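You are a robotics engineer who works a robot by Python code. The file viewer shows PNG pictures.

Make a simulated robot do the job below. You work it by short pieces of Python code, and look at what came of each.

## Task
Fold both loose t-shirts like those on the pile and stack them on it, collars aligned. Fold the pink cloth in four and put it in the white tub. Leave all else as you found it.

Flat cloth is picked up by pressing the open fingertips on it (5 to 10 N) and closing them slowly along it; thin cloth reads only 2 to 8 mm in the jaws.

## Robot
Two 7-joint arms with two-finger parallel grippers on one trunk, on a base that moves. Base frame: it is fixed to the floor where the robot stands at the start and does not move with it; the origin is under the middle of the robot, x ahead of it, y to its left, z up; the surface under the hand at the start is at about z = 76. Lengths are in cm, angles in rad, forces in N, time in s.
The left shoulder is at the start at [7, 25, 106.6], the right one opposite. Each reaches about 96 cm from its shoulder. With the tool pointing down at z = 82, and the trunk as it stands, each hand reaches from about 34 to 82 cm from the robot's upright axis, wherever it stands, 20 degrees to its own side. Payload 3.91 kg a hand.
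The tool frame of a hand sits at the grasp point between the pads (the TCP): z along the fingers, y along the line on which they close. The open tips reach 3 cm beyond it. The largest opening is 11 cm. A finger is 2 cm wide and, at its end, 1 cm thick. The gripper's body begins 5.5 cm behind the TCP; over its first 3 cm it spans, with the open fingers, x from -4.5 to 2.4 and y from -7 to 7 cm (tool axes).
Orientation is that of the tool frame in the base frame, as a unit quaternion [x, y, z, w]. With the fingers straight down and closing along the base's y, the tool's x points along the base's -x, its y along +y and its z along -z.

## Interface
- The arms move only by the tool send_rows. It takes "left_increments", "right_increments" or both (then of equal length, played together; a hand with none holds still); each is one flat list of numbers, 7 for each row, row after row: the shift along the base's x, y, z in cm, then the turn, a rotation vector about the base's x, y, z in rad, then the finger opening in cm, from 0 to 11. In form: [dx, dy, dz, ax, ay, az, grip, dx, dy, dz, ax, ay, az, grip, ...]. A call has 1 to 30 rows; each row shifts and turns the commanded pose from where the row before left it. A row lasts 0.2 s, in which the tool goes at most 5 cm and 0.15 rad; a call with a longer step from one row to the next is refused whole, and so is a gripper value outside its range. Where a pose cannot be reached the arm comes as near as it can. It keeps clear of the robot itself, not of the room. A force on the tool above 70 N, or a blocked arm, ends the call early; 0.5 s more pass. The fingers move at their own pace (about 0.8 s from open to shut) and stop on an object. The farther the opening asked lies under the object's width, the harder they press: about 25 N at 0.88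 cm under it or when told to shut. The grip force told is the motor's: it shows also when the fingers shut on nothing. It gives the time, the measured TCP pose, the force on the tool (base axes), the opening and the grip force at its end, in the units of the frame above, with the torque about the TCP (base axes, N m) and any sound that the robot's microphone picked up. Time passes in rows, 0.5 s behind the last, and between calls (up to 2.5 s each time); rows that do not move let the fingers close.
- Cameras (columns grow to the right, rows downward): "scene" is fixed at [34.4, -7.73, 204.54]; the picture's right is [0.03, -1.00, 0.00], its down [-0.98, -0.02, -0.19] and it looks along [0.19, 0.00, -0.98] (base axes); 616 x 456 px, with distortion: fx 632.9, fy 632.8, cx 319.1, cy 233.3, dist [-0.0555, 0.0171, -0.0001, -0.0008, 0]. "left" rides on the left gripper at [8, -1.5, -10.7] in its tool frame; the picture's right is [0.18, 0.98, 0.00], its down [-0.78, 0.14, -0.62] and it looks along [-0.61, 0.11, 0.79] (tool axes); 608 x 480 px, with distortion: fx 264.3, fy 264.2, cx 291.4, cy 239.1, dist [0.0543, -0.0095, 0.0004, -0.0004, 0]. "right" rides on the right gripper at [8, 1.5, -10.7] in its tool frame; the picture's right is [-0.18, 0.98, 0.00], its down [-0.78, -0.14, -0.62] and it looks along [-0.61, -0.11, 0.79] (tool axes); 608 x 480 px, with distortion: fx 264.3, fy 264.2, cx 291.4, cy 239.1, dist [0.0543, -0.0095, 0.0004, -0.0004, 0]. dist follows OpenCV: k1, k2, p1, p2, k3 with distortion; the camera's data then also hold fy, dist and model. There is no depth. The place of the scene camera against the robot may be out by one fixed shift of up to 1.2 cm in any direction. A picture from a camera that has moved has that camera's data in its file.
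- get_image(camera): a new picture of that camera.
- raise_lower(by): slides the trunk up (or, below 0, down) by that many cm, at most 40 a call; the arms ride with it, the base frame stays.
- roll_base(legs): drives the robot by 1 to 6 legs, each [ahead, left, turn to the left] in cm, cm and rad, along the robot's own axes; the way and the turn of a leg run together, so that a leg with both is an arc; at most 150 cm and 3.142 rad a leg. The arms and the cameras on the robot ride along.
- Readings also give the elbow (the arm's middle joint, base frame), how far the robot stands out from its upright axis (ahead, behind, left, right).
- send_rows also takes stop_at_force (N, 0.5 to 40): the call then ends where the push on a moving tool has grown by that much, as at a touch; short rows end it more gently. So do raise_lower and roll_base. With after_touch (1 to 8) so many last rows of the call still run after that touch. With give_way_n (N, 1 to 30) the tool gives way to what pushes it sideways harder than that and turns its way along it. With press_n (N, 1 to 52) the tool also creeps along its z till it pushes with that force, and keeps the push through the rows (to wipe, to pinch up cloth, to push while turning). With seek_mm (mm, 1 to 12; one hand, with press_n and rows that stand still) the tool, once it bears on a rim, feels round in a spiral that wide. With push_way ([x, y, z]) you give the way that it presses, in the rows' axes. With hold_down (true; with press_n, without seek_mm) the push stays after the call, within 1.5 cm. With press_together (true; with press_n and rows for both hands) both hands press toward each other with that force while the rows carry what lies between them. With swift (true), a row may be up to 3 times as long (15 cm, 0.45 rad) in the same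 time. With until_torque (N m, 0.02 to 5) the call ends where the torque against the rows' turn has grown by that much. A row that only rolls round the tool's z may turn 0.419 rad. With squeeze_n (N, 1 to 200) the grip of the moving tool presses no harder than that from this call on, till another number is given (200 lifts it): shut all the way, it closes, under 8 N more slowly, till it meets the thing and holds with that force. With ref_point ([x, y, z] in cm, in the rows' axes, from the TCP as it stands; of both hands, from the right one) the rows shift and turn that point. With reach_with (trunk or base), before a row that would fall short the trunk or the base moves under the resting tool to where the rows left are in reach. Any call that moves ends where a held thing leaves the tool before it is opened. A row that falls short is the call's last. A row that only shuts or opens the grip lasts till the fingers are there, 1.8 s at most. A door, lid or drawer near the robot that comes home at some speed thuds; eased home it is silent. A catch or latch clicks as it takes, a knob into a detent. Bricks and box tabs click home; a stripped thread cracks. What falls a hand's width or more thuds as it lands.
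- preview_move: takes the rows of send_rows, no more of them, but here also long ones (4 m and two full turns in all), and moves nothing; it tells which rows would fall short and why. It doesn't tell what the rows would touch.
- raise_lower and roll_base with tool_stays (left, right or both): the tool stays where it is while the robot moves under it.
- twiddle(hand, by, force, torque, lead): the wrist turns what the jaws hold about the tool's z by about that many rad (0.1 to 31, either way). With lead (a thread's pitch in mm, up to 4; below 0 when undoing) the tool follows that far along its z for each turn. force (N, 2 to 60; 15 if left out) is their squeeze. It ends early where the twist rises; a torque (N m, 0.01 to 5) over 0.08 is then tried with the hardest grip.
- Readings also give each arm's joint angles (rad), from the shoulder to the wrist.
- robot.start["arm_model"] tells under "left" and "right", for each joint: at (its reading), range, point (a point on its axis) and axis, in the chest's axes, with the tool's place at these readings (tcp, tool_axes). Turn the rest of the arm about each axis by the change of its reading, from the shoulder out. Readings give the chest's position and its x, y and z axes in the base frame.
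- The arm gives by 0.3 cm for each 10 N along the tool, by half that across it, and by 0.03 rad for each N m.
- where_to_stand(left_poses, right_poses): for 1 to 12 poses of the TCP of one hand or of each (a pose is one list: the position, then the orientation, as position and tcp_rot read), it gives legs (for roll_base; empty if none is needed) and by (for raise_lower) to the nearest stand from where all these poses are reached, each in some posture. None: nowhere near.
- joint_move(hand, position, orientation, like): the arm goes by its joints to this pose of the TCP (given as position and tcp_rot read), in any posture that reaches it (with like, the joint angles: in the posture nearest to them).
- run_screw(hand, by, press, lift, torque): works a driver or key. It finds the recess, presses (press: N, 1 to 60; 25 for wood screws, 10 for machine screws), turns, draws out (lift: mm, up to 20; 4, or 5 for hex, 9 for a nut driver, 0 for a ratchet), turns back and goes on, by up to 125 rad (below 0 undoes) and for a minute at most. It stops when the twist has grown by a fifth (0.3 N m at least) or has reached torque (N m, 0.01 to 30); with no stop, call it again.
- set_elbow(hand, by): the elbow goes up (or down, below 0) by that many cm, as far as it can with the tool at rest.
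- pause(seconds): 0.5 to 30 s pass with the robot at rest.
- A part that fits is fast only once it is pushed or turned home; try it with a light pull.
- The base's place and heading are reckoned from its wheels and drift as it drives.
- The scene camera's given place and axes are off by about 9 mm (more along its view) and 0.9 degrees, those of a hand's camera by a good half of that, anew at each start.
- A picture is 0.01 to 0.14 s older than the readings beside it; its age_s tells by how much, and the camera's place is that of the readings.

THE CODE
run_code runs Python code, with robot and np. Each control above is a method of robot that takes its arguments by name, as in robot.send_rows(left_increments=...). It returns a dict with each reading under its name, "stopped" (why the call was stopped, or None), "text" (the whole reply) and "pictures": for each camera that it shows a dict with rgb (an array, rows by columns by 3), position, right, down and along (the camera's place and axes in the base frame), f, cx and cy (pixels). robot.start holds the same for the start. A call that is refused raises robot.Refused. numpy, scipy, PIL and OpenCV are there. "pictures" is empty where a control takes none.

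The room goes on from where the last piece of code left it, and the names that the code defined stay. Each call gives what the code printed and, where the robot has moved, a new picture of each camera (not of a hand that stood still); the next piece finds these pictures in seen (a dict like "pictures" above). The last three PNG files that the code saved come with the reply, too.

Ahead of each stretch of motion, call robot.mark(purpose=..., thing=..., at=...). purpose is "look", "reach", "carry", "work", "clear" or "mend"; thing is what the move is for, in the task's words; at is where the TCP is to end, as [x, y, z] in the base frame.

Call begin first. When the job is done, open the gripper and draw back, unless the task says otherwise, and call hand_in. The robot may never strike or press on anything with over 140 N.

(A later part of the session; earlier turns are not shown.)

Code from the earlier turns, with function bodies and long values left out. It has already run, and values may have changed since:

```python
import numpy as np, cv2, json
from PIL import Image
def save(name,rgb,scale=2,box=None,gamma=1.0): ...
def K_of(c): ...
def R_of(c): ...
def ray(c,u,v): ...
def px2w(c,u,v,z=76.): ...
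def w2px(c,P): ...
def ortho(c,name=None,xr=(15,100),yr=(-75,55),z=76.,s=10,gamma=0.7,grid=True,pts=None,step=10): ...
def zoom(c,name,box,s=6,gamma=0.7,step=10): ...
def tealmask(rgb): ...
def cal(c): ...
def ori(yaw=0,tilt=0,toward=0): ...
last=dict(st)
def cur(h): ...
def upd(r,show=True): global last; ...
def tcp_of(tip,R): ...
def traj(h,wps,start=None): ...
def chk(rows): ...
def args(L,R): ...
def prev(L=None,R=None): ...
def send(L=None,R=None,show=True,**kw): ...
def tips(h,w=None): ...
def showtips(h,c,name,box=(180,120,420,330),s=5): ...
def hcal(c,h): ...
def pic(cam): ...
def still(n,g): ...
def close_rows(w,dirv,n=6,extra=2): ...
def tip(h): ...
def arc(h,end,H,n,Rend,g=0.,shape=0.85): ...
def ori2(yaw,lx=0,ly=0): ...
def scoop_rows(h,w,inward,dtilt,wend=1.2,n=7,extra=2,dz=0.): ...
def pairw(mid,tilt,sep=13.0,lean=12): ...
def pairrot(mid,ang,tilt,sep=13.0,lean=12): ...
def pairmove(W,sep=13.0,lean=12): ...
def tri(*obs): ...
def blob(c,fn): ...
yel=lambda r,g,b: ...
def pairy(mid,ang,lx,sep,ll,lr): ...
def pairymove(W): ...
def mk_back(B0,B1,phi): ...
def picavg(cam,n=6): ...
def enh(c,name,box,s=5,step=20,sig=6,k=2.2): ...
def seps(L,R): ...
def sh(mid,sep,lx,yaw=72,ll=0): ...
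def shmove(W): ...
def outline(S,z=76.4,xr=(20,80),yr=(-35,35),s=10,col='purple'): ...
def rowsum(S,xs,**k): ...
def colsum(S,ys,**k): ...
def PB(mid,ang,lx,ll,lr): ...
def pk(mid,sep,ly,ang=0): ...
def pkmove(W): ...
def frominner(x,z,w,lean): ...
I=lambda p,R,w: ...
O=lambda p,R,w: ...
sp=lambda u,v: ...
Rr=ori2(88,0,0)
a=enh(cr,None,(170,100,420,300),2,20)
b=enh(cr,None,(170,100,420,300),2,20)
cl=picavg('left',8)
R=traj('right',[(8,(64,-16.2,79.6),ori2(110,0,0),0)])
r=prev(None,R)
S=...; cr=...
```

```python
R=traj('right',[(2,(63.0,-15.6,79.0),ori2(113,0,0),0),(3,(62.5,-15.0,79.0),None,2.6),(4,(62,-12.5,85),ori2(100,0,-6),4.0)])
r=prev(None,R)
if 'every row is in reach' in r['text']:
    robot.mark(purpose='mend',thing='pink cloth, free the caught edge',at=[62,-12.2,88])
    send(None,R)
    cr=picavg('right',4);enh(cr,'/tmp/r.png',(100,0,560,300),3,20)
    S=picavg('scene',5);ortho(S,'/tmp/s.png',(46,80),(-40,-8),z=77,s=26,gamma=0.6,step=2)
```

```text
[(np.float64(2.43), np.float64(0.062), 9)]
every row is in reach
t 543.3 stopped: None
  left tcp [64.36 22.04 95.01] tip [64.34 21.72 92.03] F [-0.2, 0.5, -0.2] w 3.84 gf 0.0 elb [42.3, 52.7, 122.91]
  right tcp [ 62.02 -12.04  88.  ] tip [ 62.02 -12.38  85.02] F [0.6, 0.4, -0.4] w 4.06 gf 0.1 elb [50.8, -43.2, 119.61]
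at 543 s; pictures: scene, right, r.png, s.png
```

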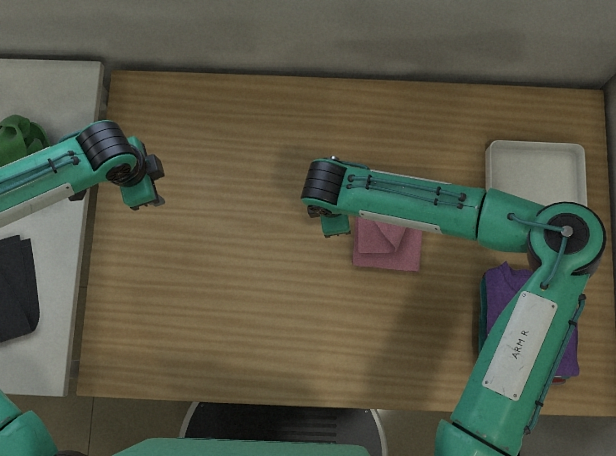

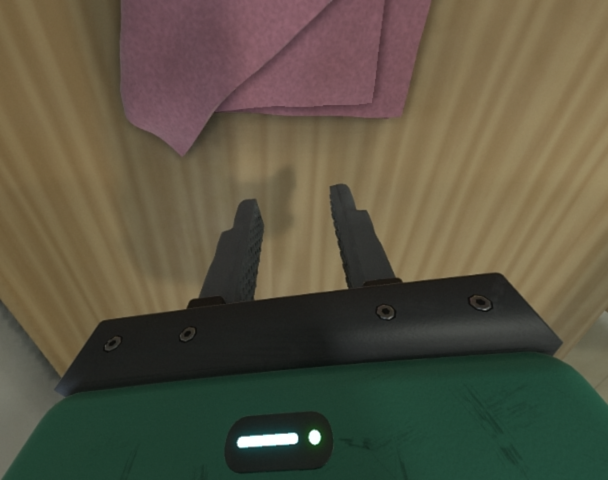

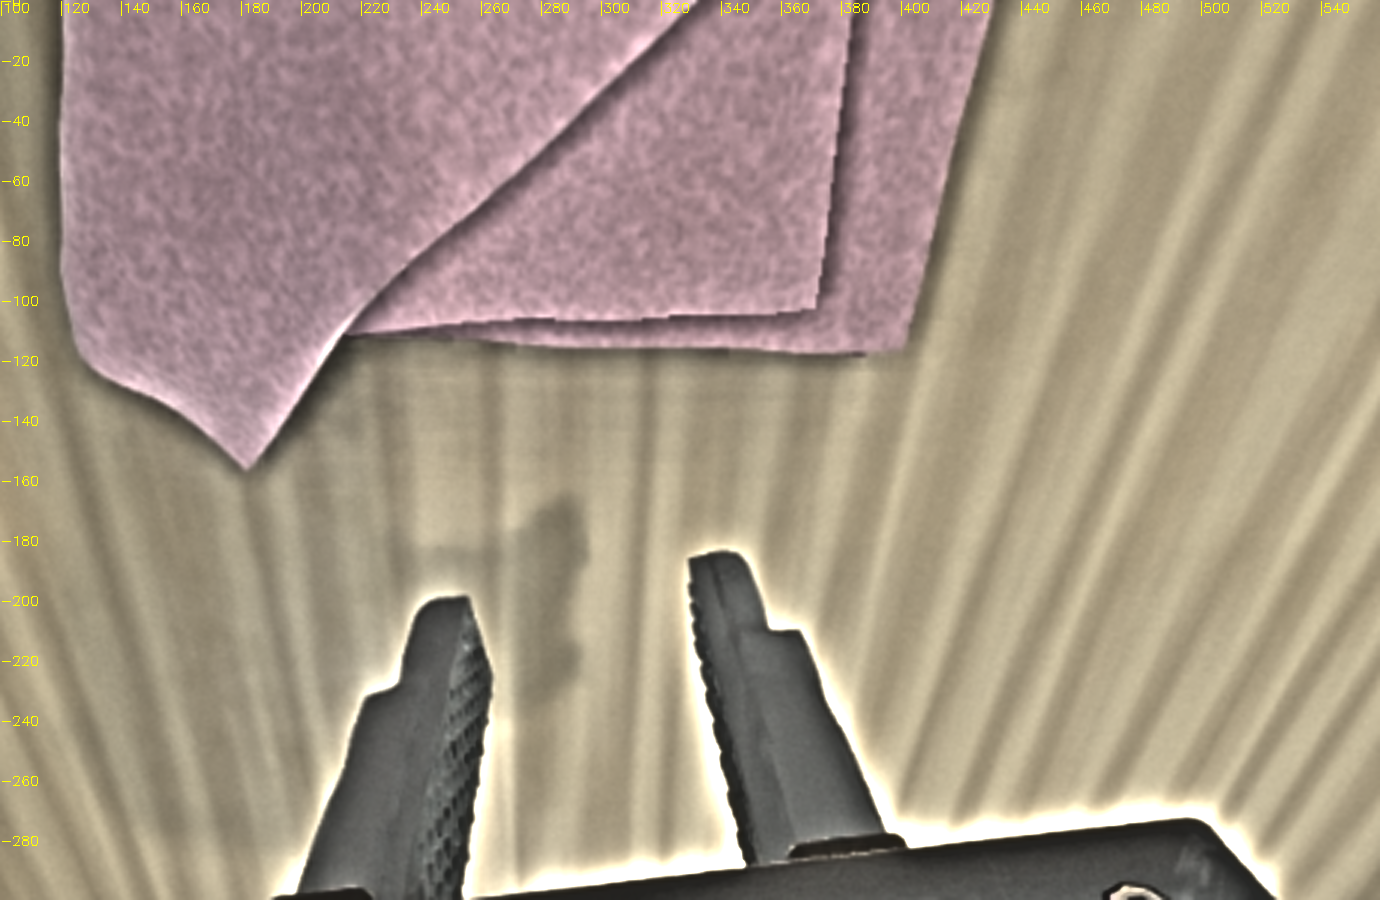

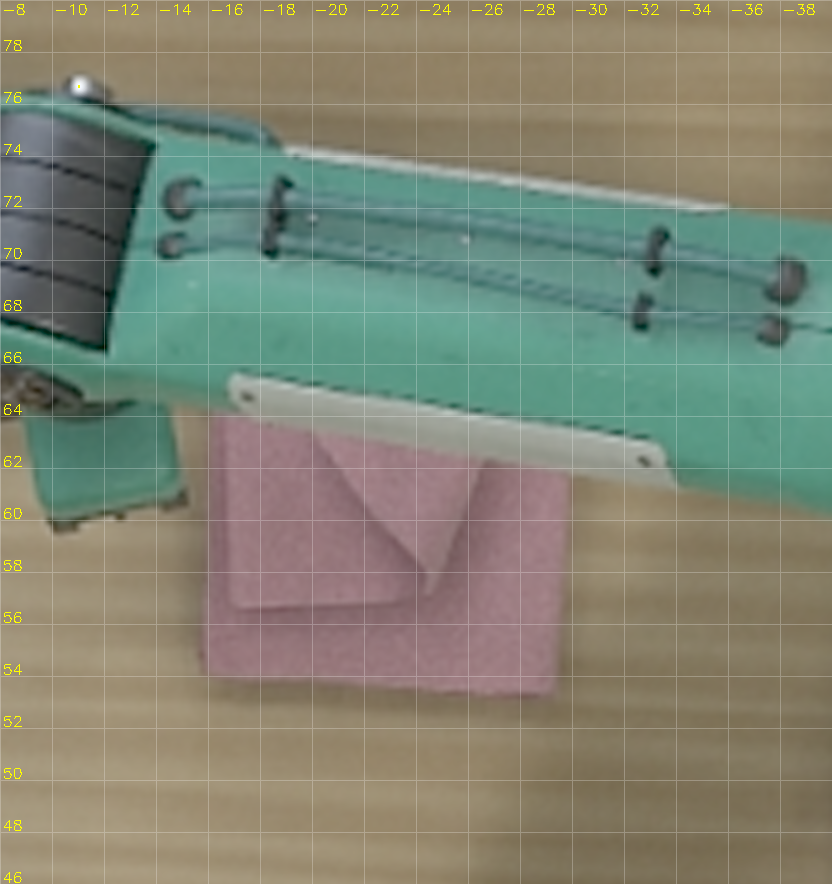

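```python
for z in (76.3,77,77.7): print(z,[px2w(cr,u,v,z).round(1)[:2].tolist() for u,v in [(182,156),(215,111),(155,134),(127,119),(121,80),(371,102),(401,116),(385,119),(280,115),(332,2)]])
print(cr['position'])
cl=picavg('left',8);print(w2px(cl,[69,-14,77]))
```

```text
76.3 [[71.5, -13.1], [68.1, -16.6], [73.3, -14.8], [75.1, -15.9], [74.6, -18.5], [56.0, -17.1], [53.5, -16.1], [54.7, -15.9], [63.0, -16.3], [59.5, -22.8]]
77 [[71.2, -13.3], [68.0, -16.6], [72.9, -15.0], [74.7, -16.0], [74.3, -18.5], [56.2, -17.2], [53.7, -16.2], [54.9, -16.0], [63.0, -16.4], [59.6, -22.7]]
77.7 [[70.9, -13.5], [67.8, -16.7], [72.6, -15.1], [74.3, -16.1], [73.9, -18.5], [56.3, -17.3], [54.0, -16.3], [55.1, -16.1], [63.0, -16.5], [59.6, -22.6]]
[ 62.139832 -19.06157   99.538362]
[[221.85466935 302.4322289 ]]
at 543 s; pictures: none, as the robot has not moved
```

```python
Rr=ori2(90,0,0)
R=traj('right',[(6,(71.2,-14.6,79.5),Rr,3.7),(3,(71.4,-14.8,76.7),Rr,3.7)])
r=prev(None,R)
if 'every row is in reach' in r['text']:
    robot.mark(purpose='mend',thing='pink cloth, pinch the slipped corner',at=[71.4,-14.8,79.3])
    send(None,R,show=False)
    send(None,still(4,3.7),press_n=6)
    cr=picavg('right',2);a=enh(cr,None,(170,100,420,300),3,20)
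    Image.fromarray(a).save('/tmp/r.png')
```

```text
[(np.float64(2.64), np.float64(0.035), 9)]
every row is in reach
t 547.0 stopped: None
  left tcp [64.32 22.03 95.03] tip [64.3  21.71 92.05] F [-0.3, 0.3, -0.1] w 3.84 gf 0.1 elb [42.29, 52.71, 122.89]
  right tcp [ 71.36 -14.83  79.27] tip [ 71.38 -14.83  76.27] F [-0.4, 1.2, 6.0] w 3.65 gf 0.0 elb [50.9, -42.2, 113.61]
at 547 s; pictures: scene, right, r.png
```

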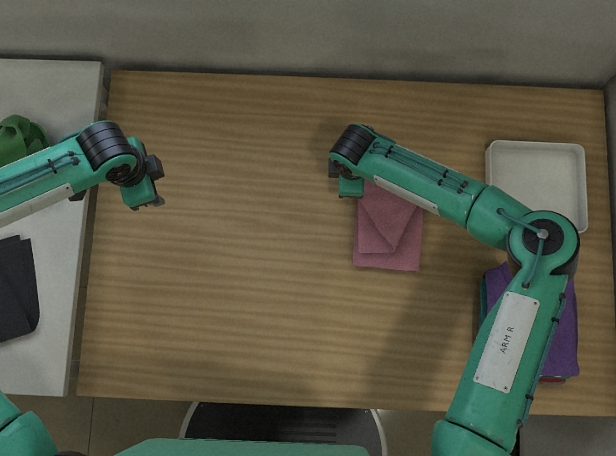

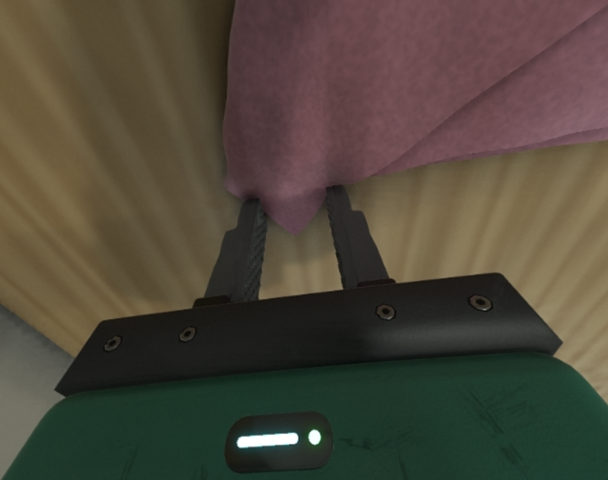

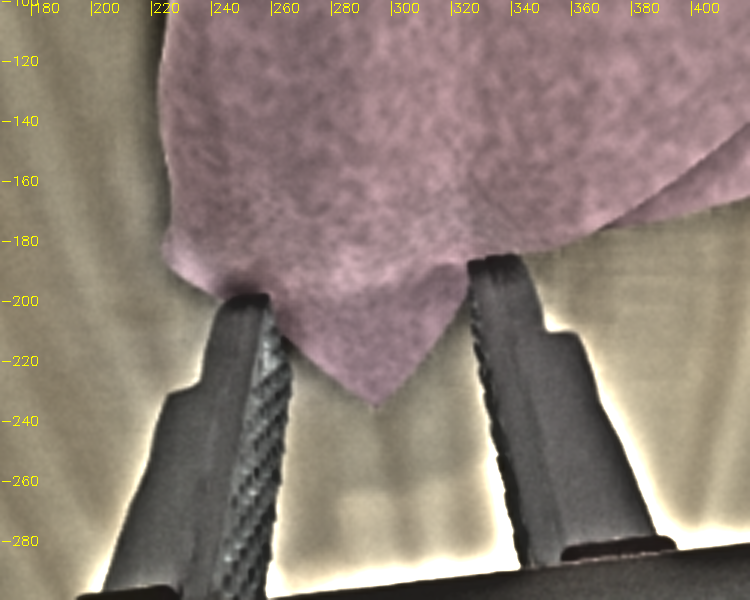

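```python
send(None,close_rows(3.7,(0,0,0),n=6,extra=3),press_n=6)
if last['right_width']>0.2:
    R=traj('right',[(3,(70.3,-14.7,78.8),ori2(93,0,0),0),(8,(62.5,-14.6,79.3),ori2(116,0,0),0)])
    r=prev(None,R)
    if 'every row is in reach' in r['text']:
        robot.mark(purpose='mend',thing='pink cloth, swing the slipped layer back',at=[55.5,-17,81.8])
        send(None,R)
cr=picavg('right',3);enh(cr,'/tmp/r.png',(50,0,608,300),2,50)
S=picavg('scene',5);ortho(S,'/tmp/s.png',(46,80),(-40,-8),z=77,s=26,gamma=0.6,step=2)
```

```text
t 554.8 stopped: None
  left tcp [64.32 22.05 95.04] tip [64.3  21.73 92.06] F [-0.2, 0.3, -0.1] w 3.84 gf 0.0 elb [42.29, 52.71, 122.89]
  right tcp [ 71.43 -14.84  79.27] tip [ 71.43 -14.84  76.27] F [-0.5, 0.8, 6.3] w 0.62 gf 7.9 elb [51.01, -42.12, 113.5]
[(np.float64(1.36), np.float64(0.05), 11)]
every row is in reach
t 557.4 stopped: None
  left tcp [64.32 22.02 95.05] tip [64.3  21.7  92.07] F [-0.5, 0.2, -0.6] w 3.84 gf 0.1 elb [42.3, 52.8, 122.92]
  right tcp [ 62.48 -14.62  82.15] tip [ 62.48 -14.61  79.15] F [0.1, 0.7, -0.2] w 0.46 gf 24.8 elb [49.11, -46.21, 115.9]
at 558 s; pictures: scene, right, r.png, s.png
```

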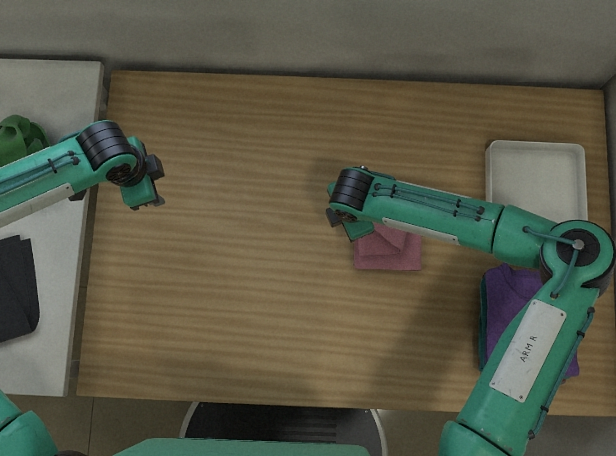

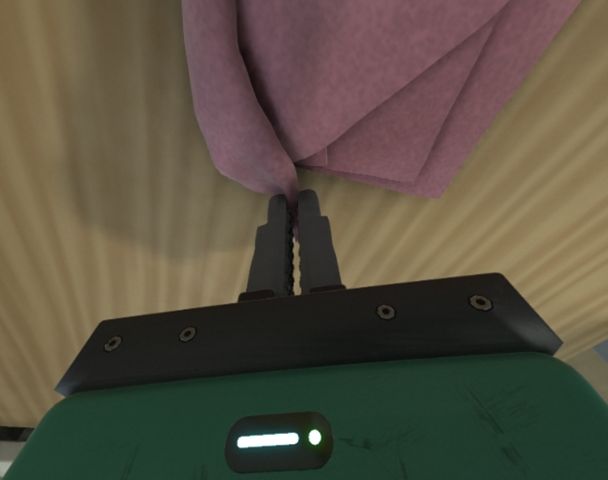

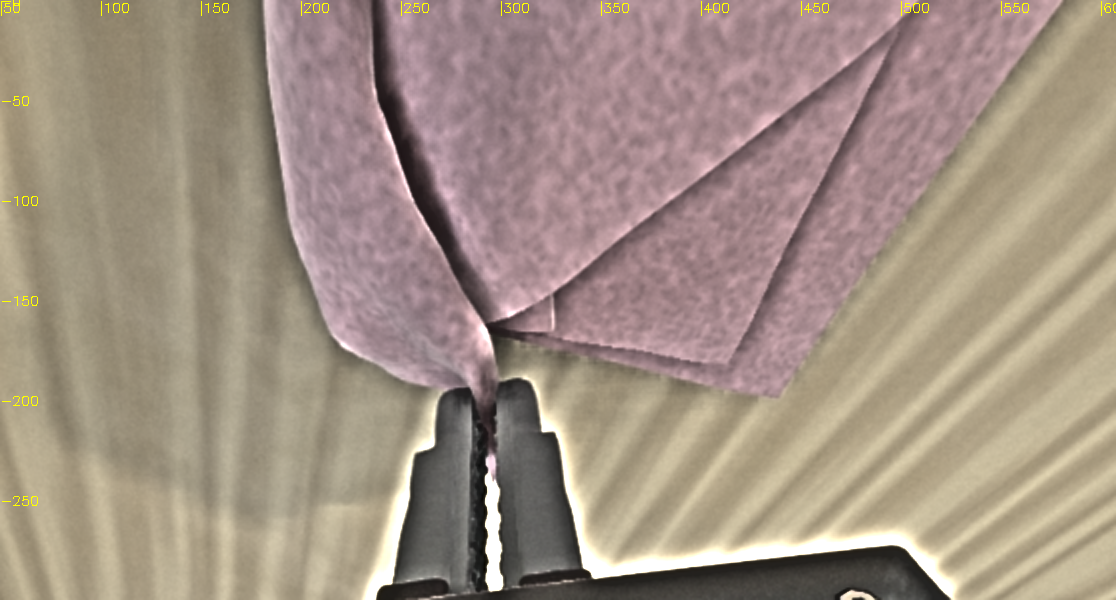

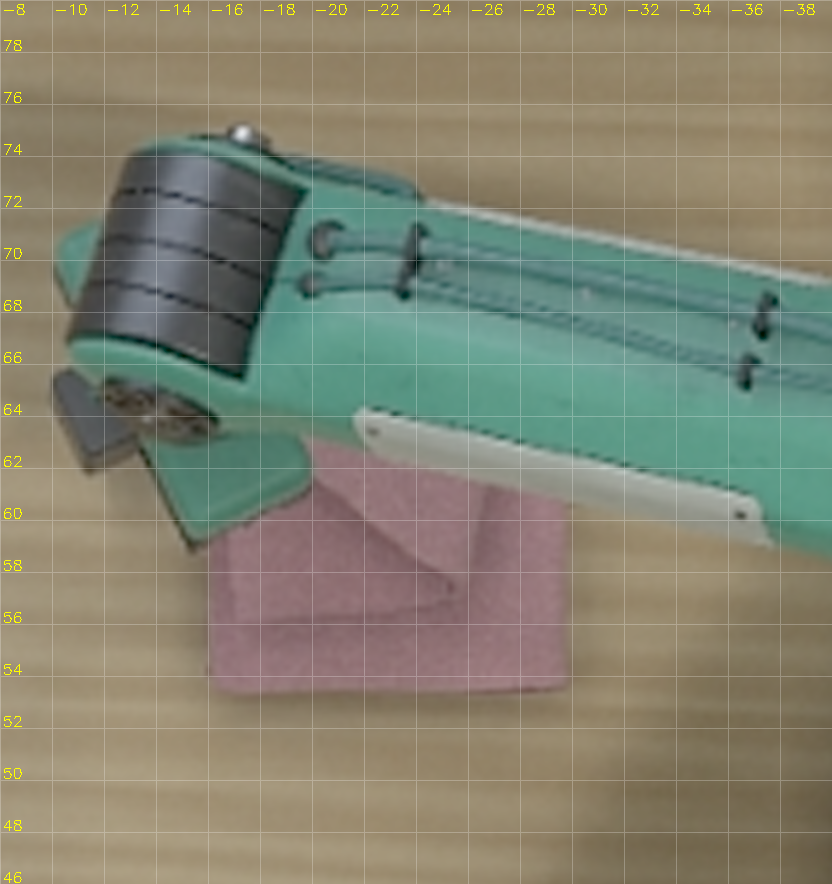

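```python
R=traj('right',[(7,(63,-17,93),ori2(95,0,0),0),(9,(58,-10,112),ori2(30,0,0),0),(10,(50,3,116),ori2(-45,0,0),0)])
r=prev(None,R)
if 'every row is in reach' in r['text']:
    robot.mark(purpose='mend',thing='pink cloth, hang it open to fold it afresh',at=[50,3,119])
    send(None,R)
    cr=picavg('right',2);enh(cr,'/tmp/r.png',(0,0,608,330),2,50)
    cl=picavg('left',2);zoom(cl,'/tmp/l.png',(0,100,400,400),3,0.6,0)
```

```text
[(np.float64(2.76), np.float64(0.131), 26)]
every row is in reach
t 563.4 stopped: None
  left tcp [64.36 22.05 95.  ] tip [64.34 21.73 92.02] F [0.1, 0.2, -0.4] w 3.84 gf 0.1 elb [42.39, 52.7, 122.89]
  right tcp [ 49.99   2.97 118.87] tip [ 50.     2.97 115.87] F [0.0, 0.9, -1.2] w 0.43 gf 24.8 elb [44.51, -33.28, 144.89]
at 566 s; pictures: scene, right, r.png, l.png
```

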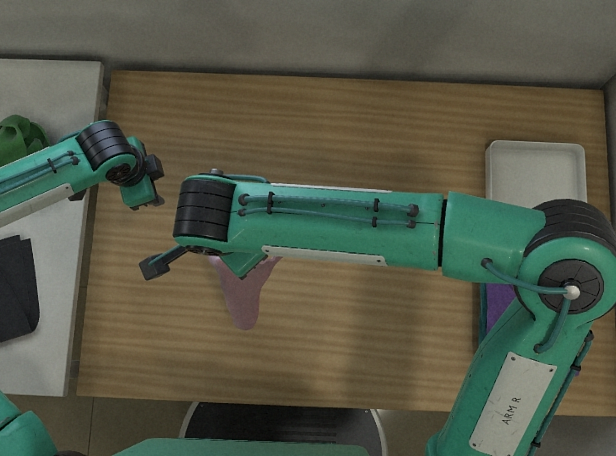

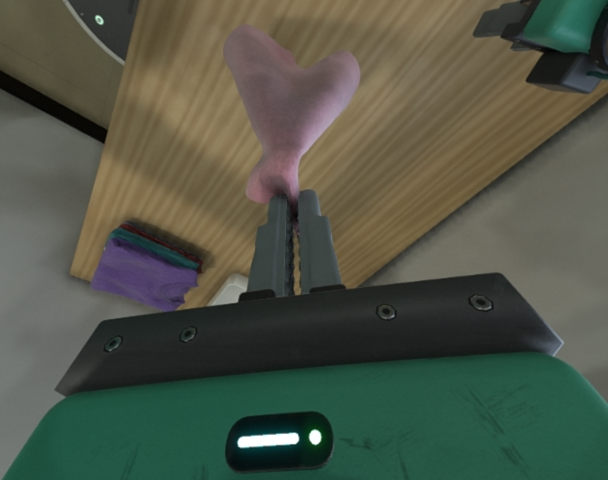

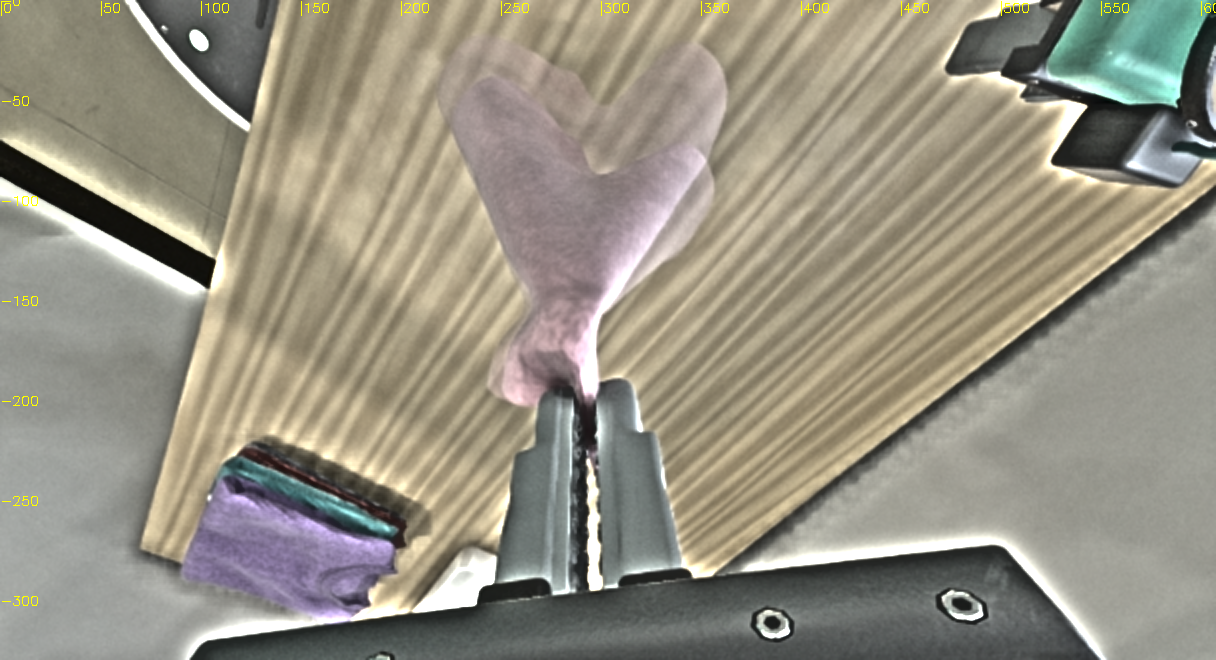

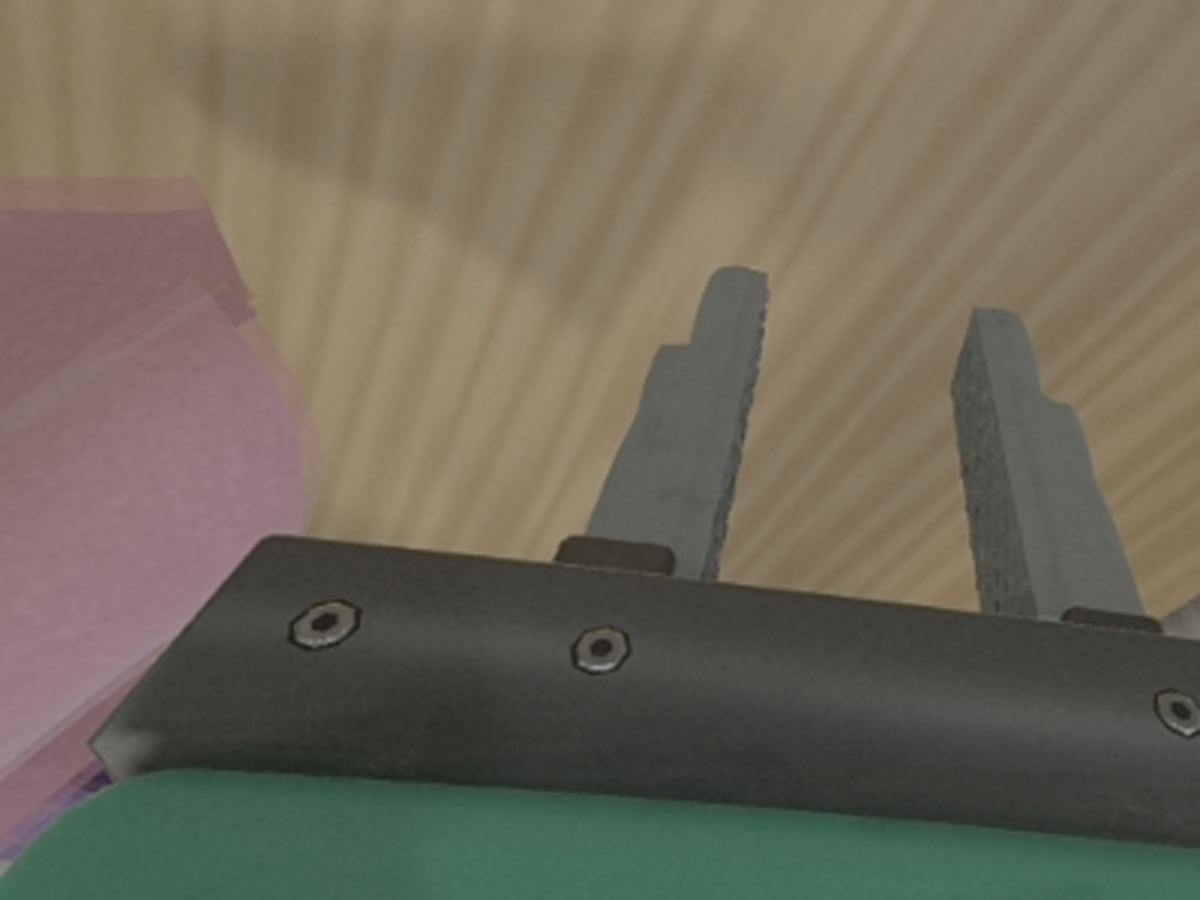

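```python
cr=pic('right');cl=pic('left');S=picavg('scene',2)
enh(cr,'/tmp/r.png',(180,0,420,240),4,20); zoom(cl,'/tmp/l.png',(0,100,300,400),3,0.55,20); zoom(S,'/tmp/s.png',(160,220,330,350),6,0.6,0)
```

```text
at 570 s; pictures: r.png, l.png, s.png
```

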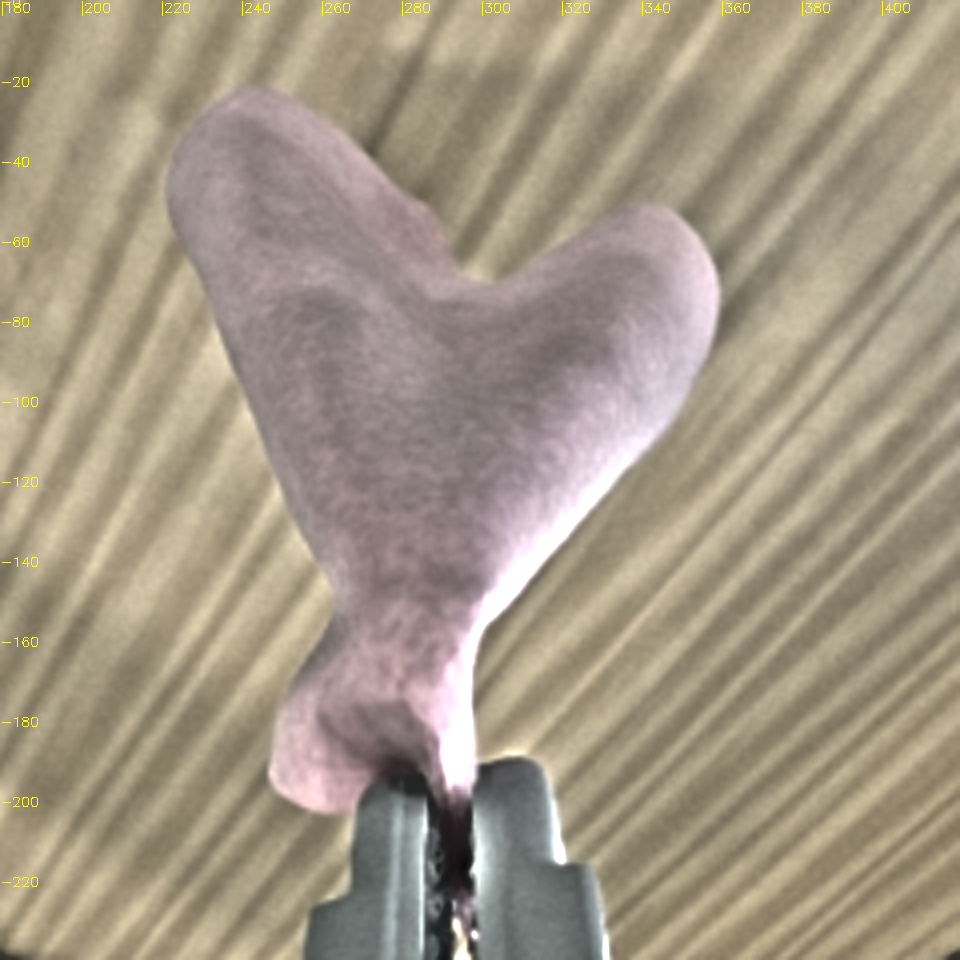

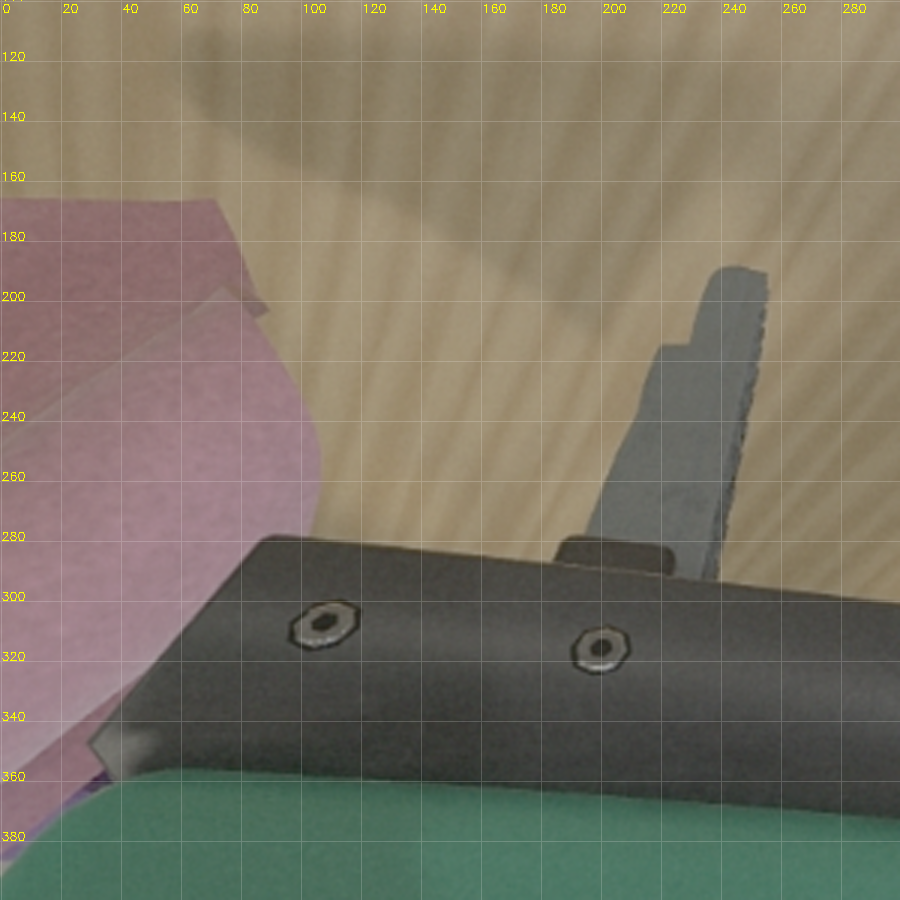

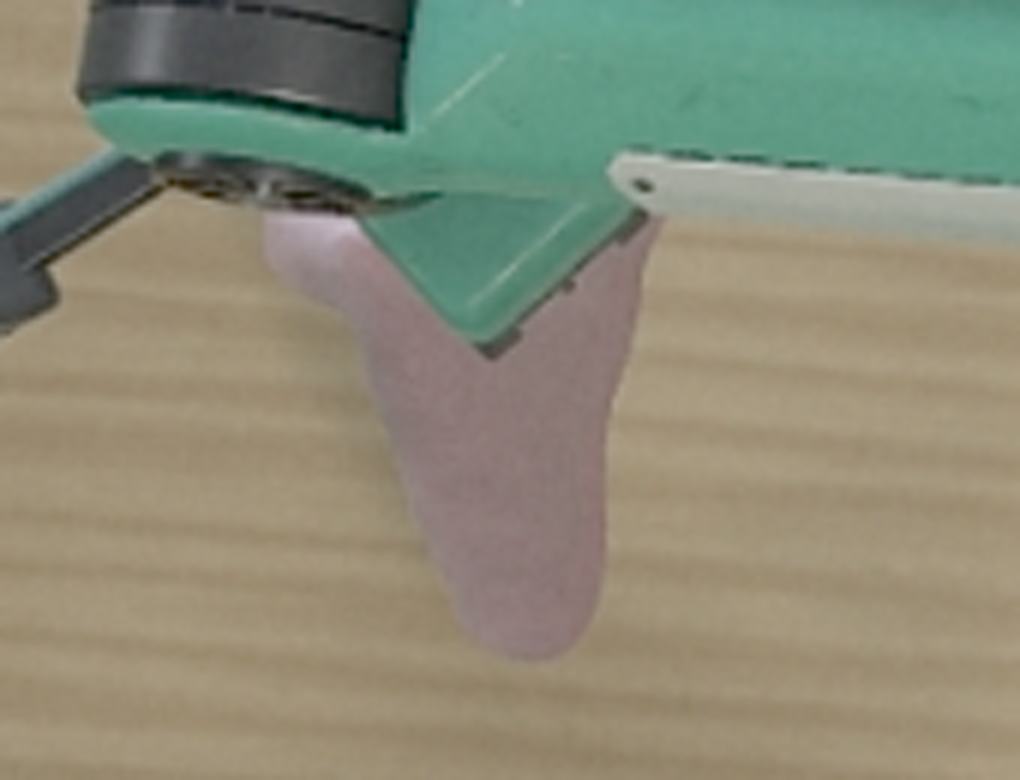

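```python
R=traj('right',[(16,(50,0,115.5),ori2(60,0,0),0),(6,(50,0,110.5),ori2(60,0,0),0)])
L=traj('left',[(16,(59,16,90),ori(-120,50,-120),3.8),(6,(58,14,88),ori(-120,50,-120),3.8)])
r=prev(L,R)
if 'every row is in reach' in r['text']:
    robot.mark(purpose='mend',thing='pink cloth, second corner',at=[59.1,16,90])
    send(L,R)
    cr=pic('right');cl=pic('left');S=picavg('scene',2)
    enh(cr,'/tmp/r.png',(180,0,420,240),4,20); enh(cl,'/tmp/l.png',(100,0,500,310),3,20)
```

```text
[(np.float64(0.53), np.float64(0.071), 22), (np.float64(1.11), np.float64(0.115), 22)]
every row is in reach
t 576.0 stopped: None
  left tcp [59.24 15.92 89.9 ] tip [58.09 13.93 87.97] F [-0.4, 0.3, -0.4] w 3.84 gf 0.0 elb [40.7, 53.7, 111.9]
  right tcp [ 50.04  -0.02 113.55] tip [ 50.06  -0.03 110.55] F [0.2, 1.2, -0.9] w 0.43 gf 25.0 elb [50.31, -37.11, 133.58]
at 578 s; pictures: scene, right, left, r.png, l.png
```

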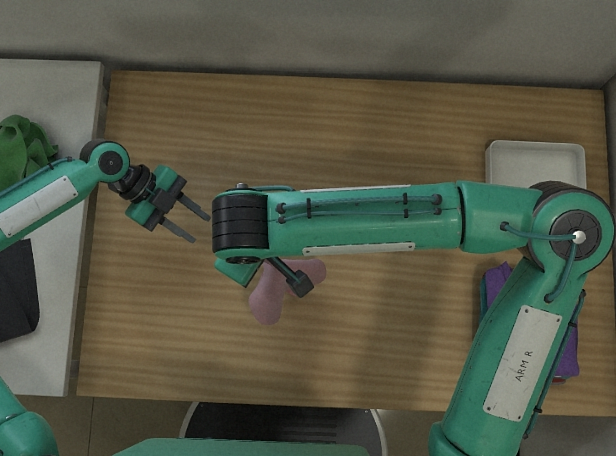

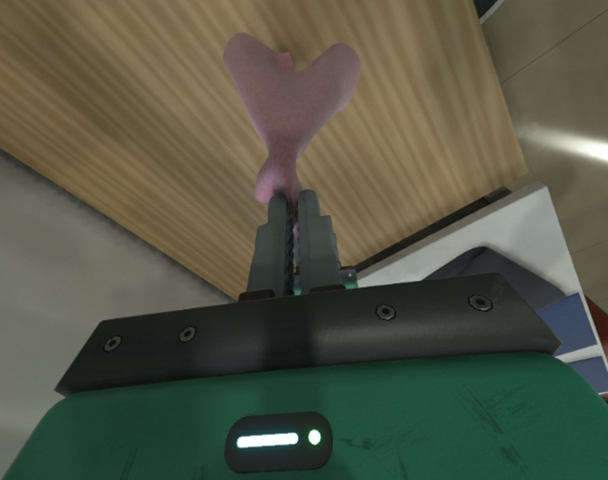

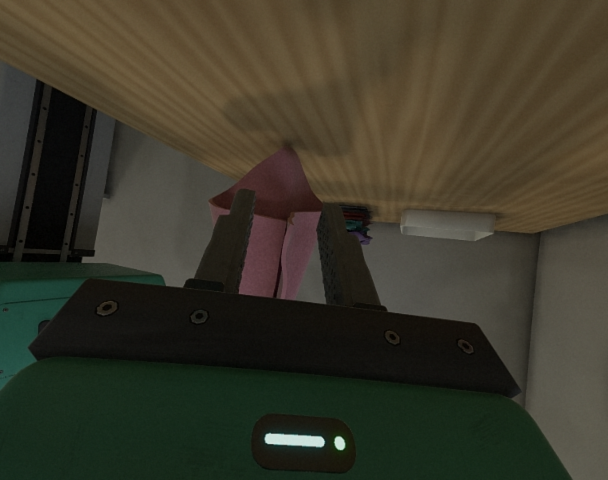

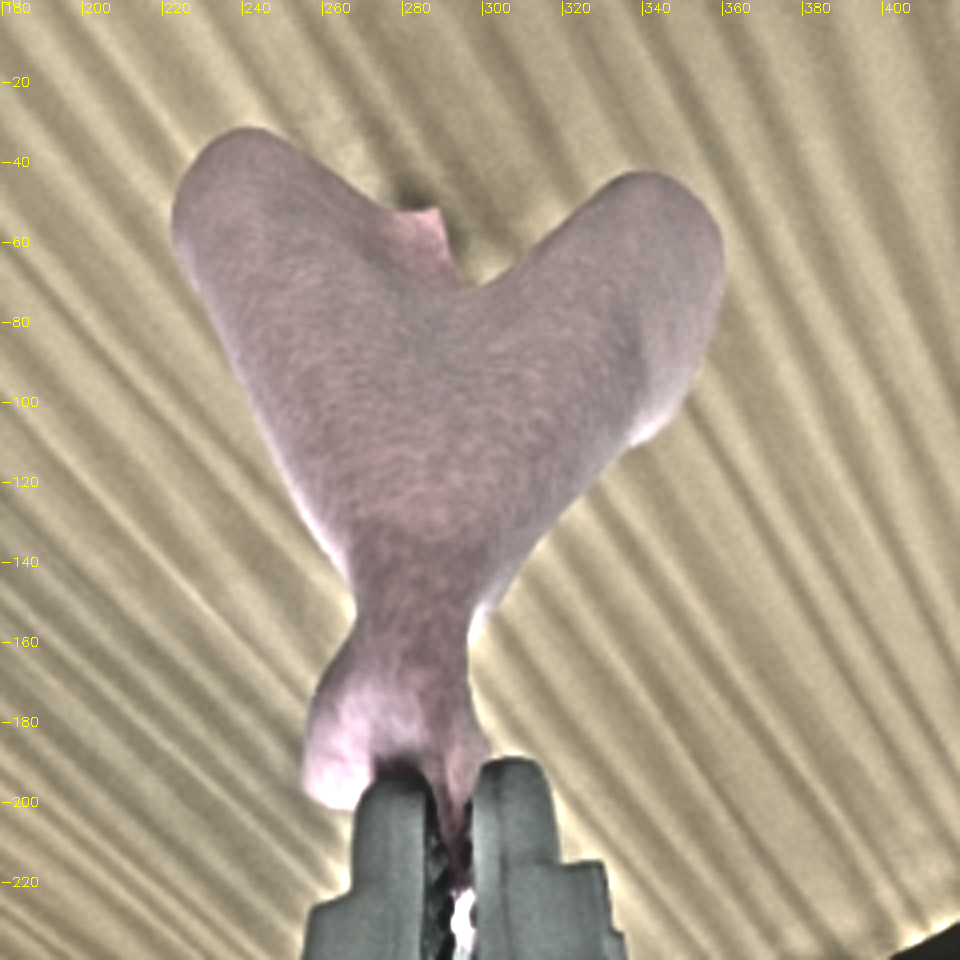

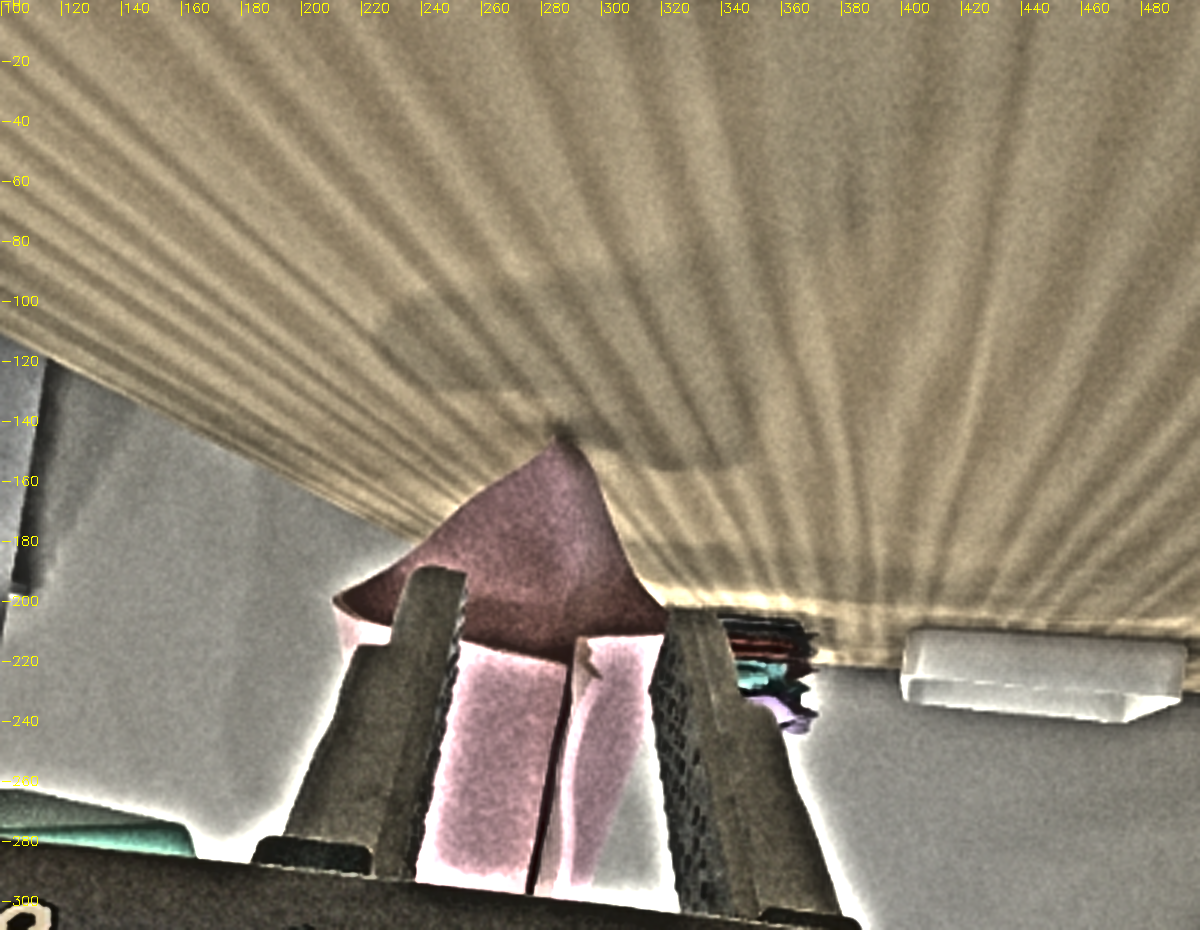

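```python
cl=picavg('left',5)
enh(cl,'/tmp/l.png',(240,180,340,305),8,10,sig=8,k=1.5)
P=tip('right')
for uv in [(288,221),(292,213),(299,225),(283,250),(278,290),(286,250),(291,255),(212,199),(262,215),(318,211)]:
    o=np.array(cl['position']);d=ray(cl,*uv)
    print(uv,[((o+d*t).round(1).tolist(),round(float(np.linalg.norm(o+d*t-P)),1)) for t in (24,27,30,33)])
print(tri((cl,287,146),(cr,289,52)))
```

```text
(288, 221) [([54.7, 6.6, 87.7], 24.2), ([53.4, 3.9, 87.4], 23.7), ([52.2, 1.1, 87.0], 23.6), ([50.9, -1.6, 86.7], 23.9)]
(292, 213) [([55.0, 6.5, 86.9], 25.0), ([53.8, 3.8, 86.5], 24.6), ([52.5, 1.1, 86.1], 24.6), ([51.3, -1.6, 85.7], 25.0)]
(299, 225) [([55.7, 6.1, 87.9], 24.1), ([54.5, 3.4, 87.6], 23.6), ([53.4, 0.6, 87.3], 23.5), ([52.2, -2.2, 87.0], 23.7)]
(283, 250) [([54.6, 6.5, 90.4], 21.7), ([53.3, 3.8, 90.4], 20.8), ([52.0, 1.0, 90.4], 20.3), ([50.7, -1.7, 90.4], 20.2)]
(278, 290) [([54.7, 6.7, 93.9], 18.5), ([53.5, 4.0, 94.4], 17.0), ([52.2, 1.3, 94.8], 15.9), ([50.9, -1.3, 95.3], 15.3)]
(286, 250) [([54.8, 6.4, 90.3], 21.7), ([53.6, 3.6, 90.3], 20.9), ([52.3, 0.9, 90.3], 20.4), ([51.1, -1.8, 90.3], 20.3)]
(291, 255) [([55.3, 6.1, 90.7], 21.4), ([54.1, 3.4, 90.8], 20.5), ([52.9, 0.6, 90.8], 20.0), ([51.7, -2.1, 90.9], 19.9)]
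(212, 199) [([49.1, 10.4, 86.8], 25.9), ([47.1, 8.1, 86.4], 25.7), ([45.2, 5.9, 86.0], 25.8), ([43.2, 3.7, 85.5], 26.2)]
(262, 215) [([52.6, 7.7, 87.5], 24.5), ([51.1, 5.1, 87.1], 24.0), ([49.6, 2.6, 86.8], 23.9), ([48.0, 0.0, 86.4], 24.2)]
(318, 211) [([57.1, 5.7, 86.5], 25.8), ([56.2, 2.9, 86.0], 25.5), ([55.2, 0.1, 85.5], 25.6), ([54.3, -2.7, 85.0], 26.0)]
(array([47.4, -4.7, 75.7]), [0.3, 0.3])
at 579 s; pictures: l.png
```

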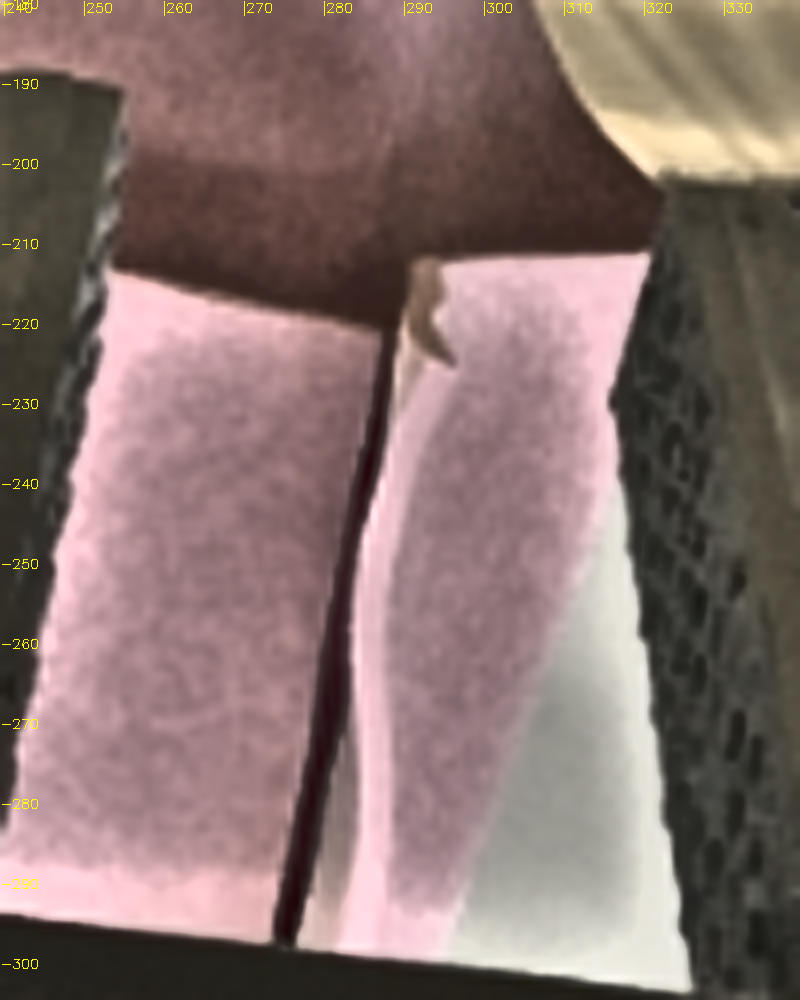

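```python
cl0=cl; Rl=ori(-120,50,-120)
L=traj('left',[(4,(57.9,12.4,90.3),Rl,3.8)])
robot.mark(purpose='mend',thing='pink cloth, second corner',at=[57,9,91])
send(L,None)
cl=picavg('left',5)
enh(cl,'/tmp/l.png',(240,150,340,275),8,10,sig=8,k=1.5)
```

```text
t 580.0 stopped: None
  left tcp [59.05 14.42 92.24] tip [57.92 12.43 90.3 ] F [-0.4, 0.2, -0.5] w 3.84 gf 0.0 elb [41.19, 53.4, 112.69]
  right tcp [ 50.01  -0.04 113.58] tip [ 50.03  -0.05 110.58] F [0.1, 0.8, -1.1] w 0.43 gf 24.9 elb [50.31, -37.11, 133.58]
at 580 s; pictures: scene, left, l.png
```

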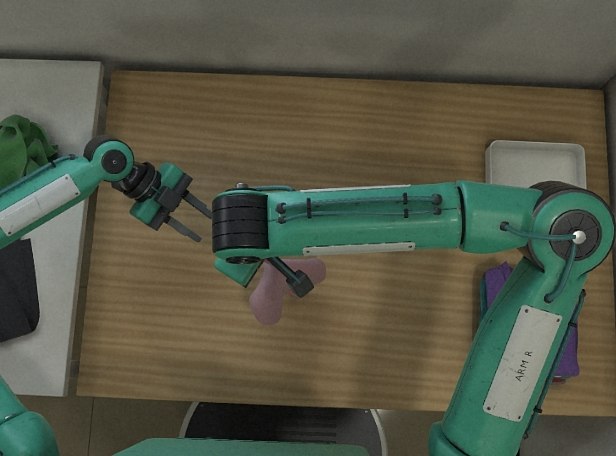

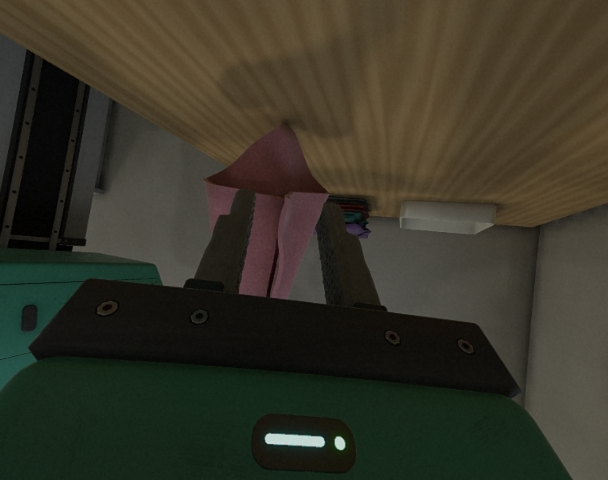

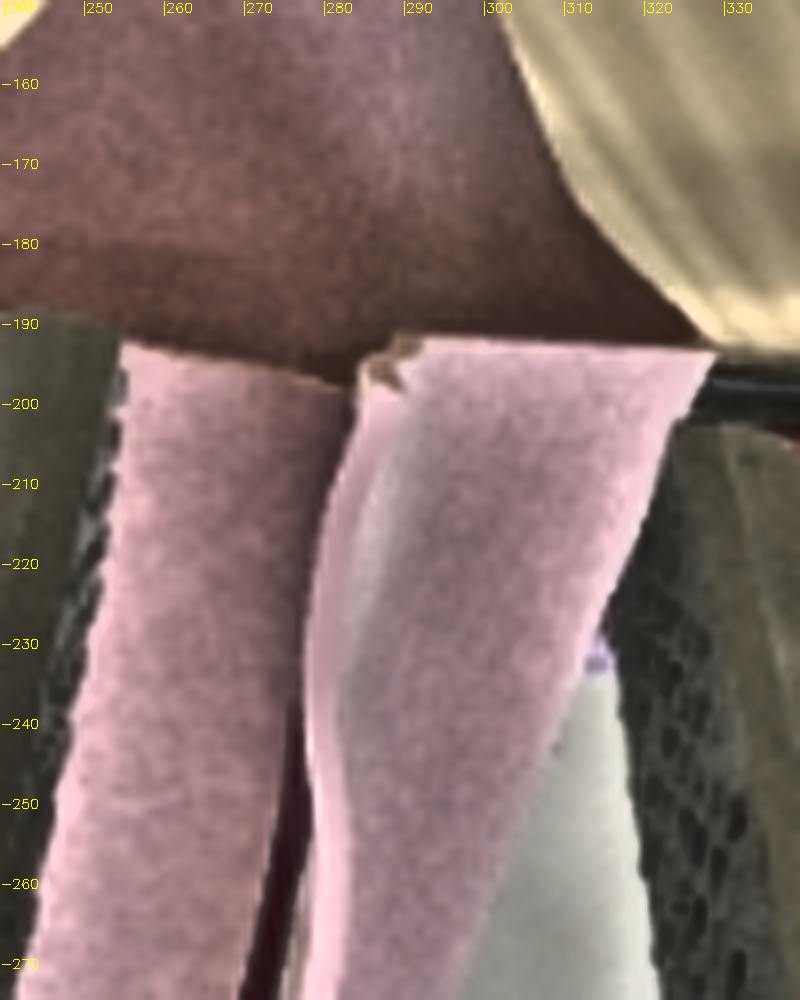

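```python
print('tip',tri((cl0,296,225.3),(cl,290,199)))
print('bend',tri((cl0,294.5,212.3),(cl,291.5,192)))
print('other corner',tri((cl0,287,220.5),(cl,283,198.3)))
print('tail',tri((cl0,287,146),(cl,286,125)))
print('lobe',tri((cl0,211,199),(cl,205,180)))
for t in (20,22,24,26): 
    o=np.array(cl['position']);print(t,(o+ray(cl,290,199)*t).round(1),(o+ray(cl,280,225)*t).round(1))
```

```text
tip (array([54.7,  4.9, 87.9]), [0.19, 0.19])
bend (array([51.3, -2.2, 85.5]), [0.06, 0.06])
other corner (array([51.8,  0.8, 87. ]), [0.09, 0.09])
tail (array([48.2, -4. , 76.1]), [0.07, 0.07])
lobe (array([38.7, -1.2, 84.6]), [0.03, 0.03])
20 [56.3  8.9 88.8] [55.7  8.8 90.8]
22 [55.5  7.1 88.4] [54.9  7.1 90.6]
24 [54.6  5.3 88. ] [54.   5.3 90.4]
26 [53.8  3.6 87.6] [53.1  3.5 90.2]
at 580 s; pictures: none, as the robot has not moved
```

```python
Rl=ori(-116,50,-116)
L=traj('left',[(7,(53.15,2.8,88.7),Rl,3.2)])
r=prev(L,None)
if 'every row is in reach' in r['text']:
    robot.mark(purpose='mend',thing='pink cloth, take the second corner',at=[54.2,4.9,90.6])
    send(L,None)
    cl=picavg('left',3);a=enh(cl,None,(190,80,400,310),3,20)
    Image.fromarray(a).save('/tmp/l.png')
```

```text
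[(np.float64(1.55), np.float64(0.009), 7)]
every row is in reach
t 582.2 stopped: None
  left tcp [54.17  4.81 90.67] tip [53.14  2.74 88.76] F [-0.1, 0.4, -0.4] w 3.24 gf 0.0 elb [44.19, 50.09, 111.69]
  right tcp [ 50.01  -0.07 113.58] tip [ 50.03  -0.08 110.58] F [0.0, 0.7, -1.1] w 0.43 gf 24.8 elb [50.31, -37.11, 133.58]
at 582 s; pictures: scene, left, l.png
```

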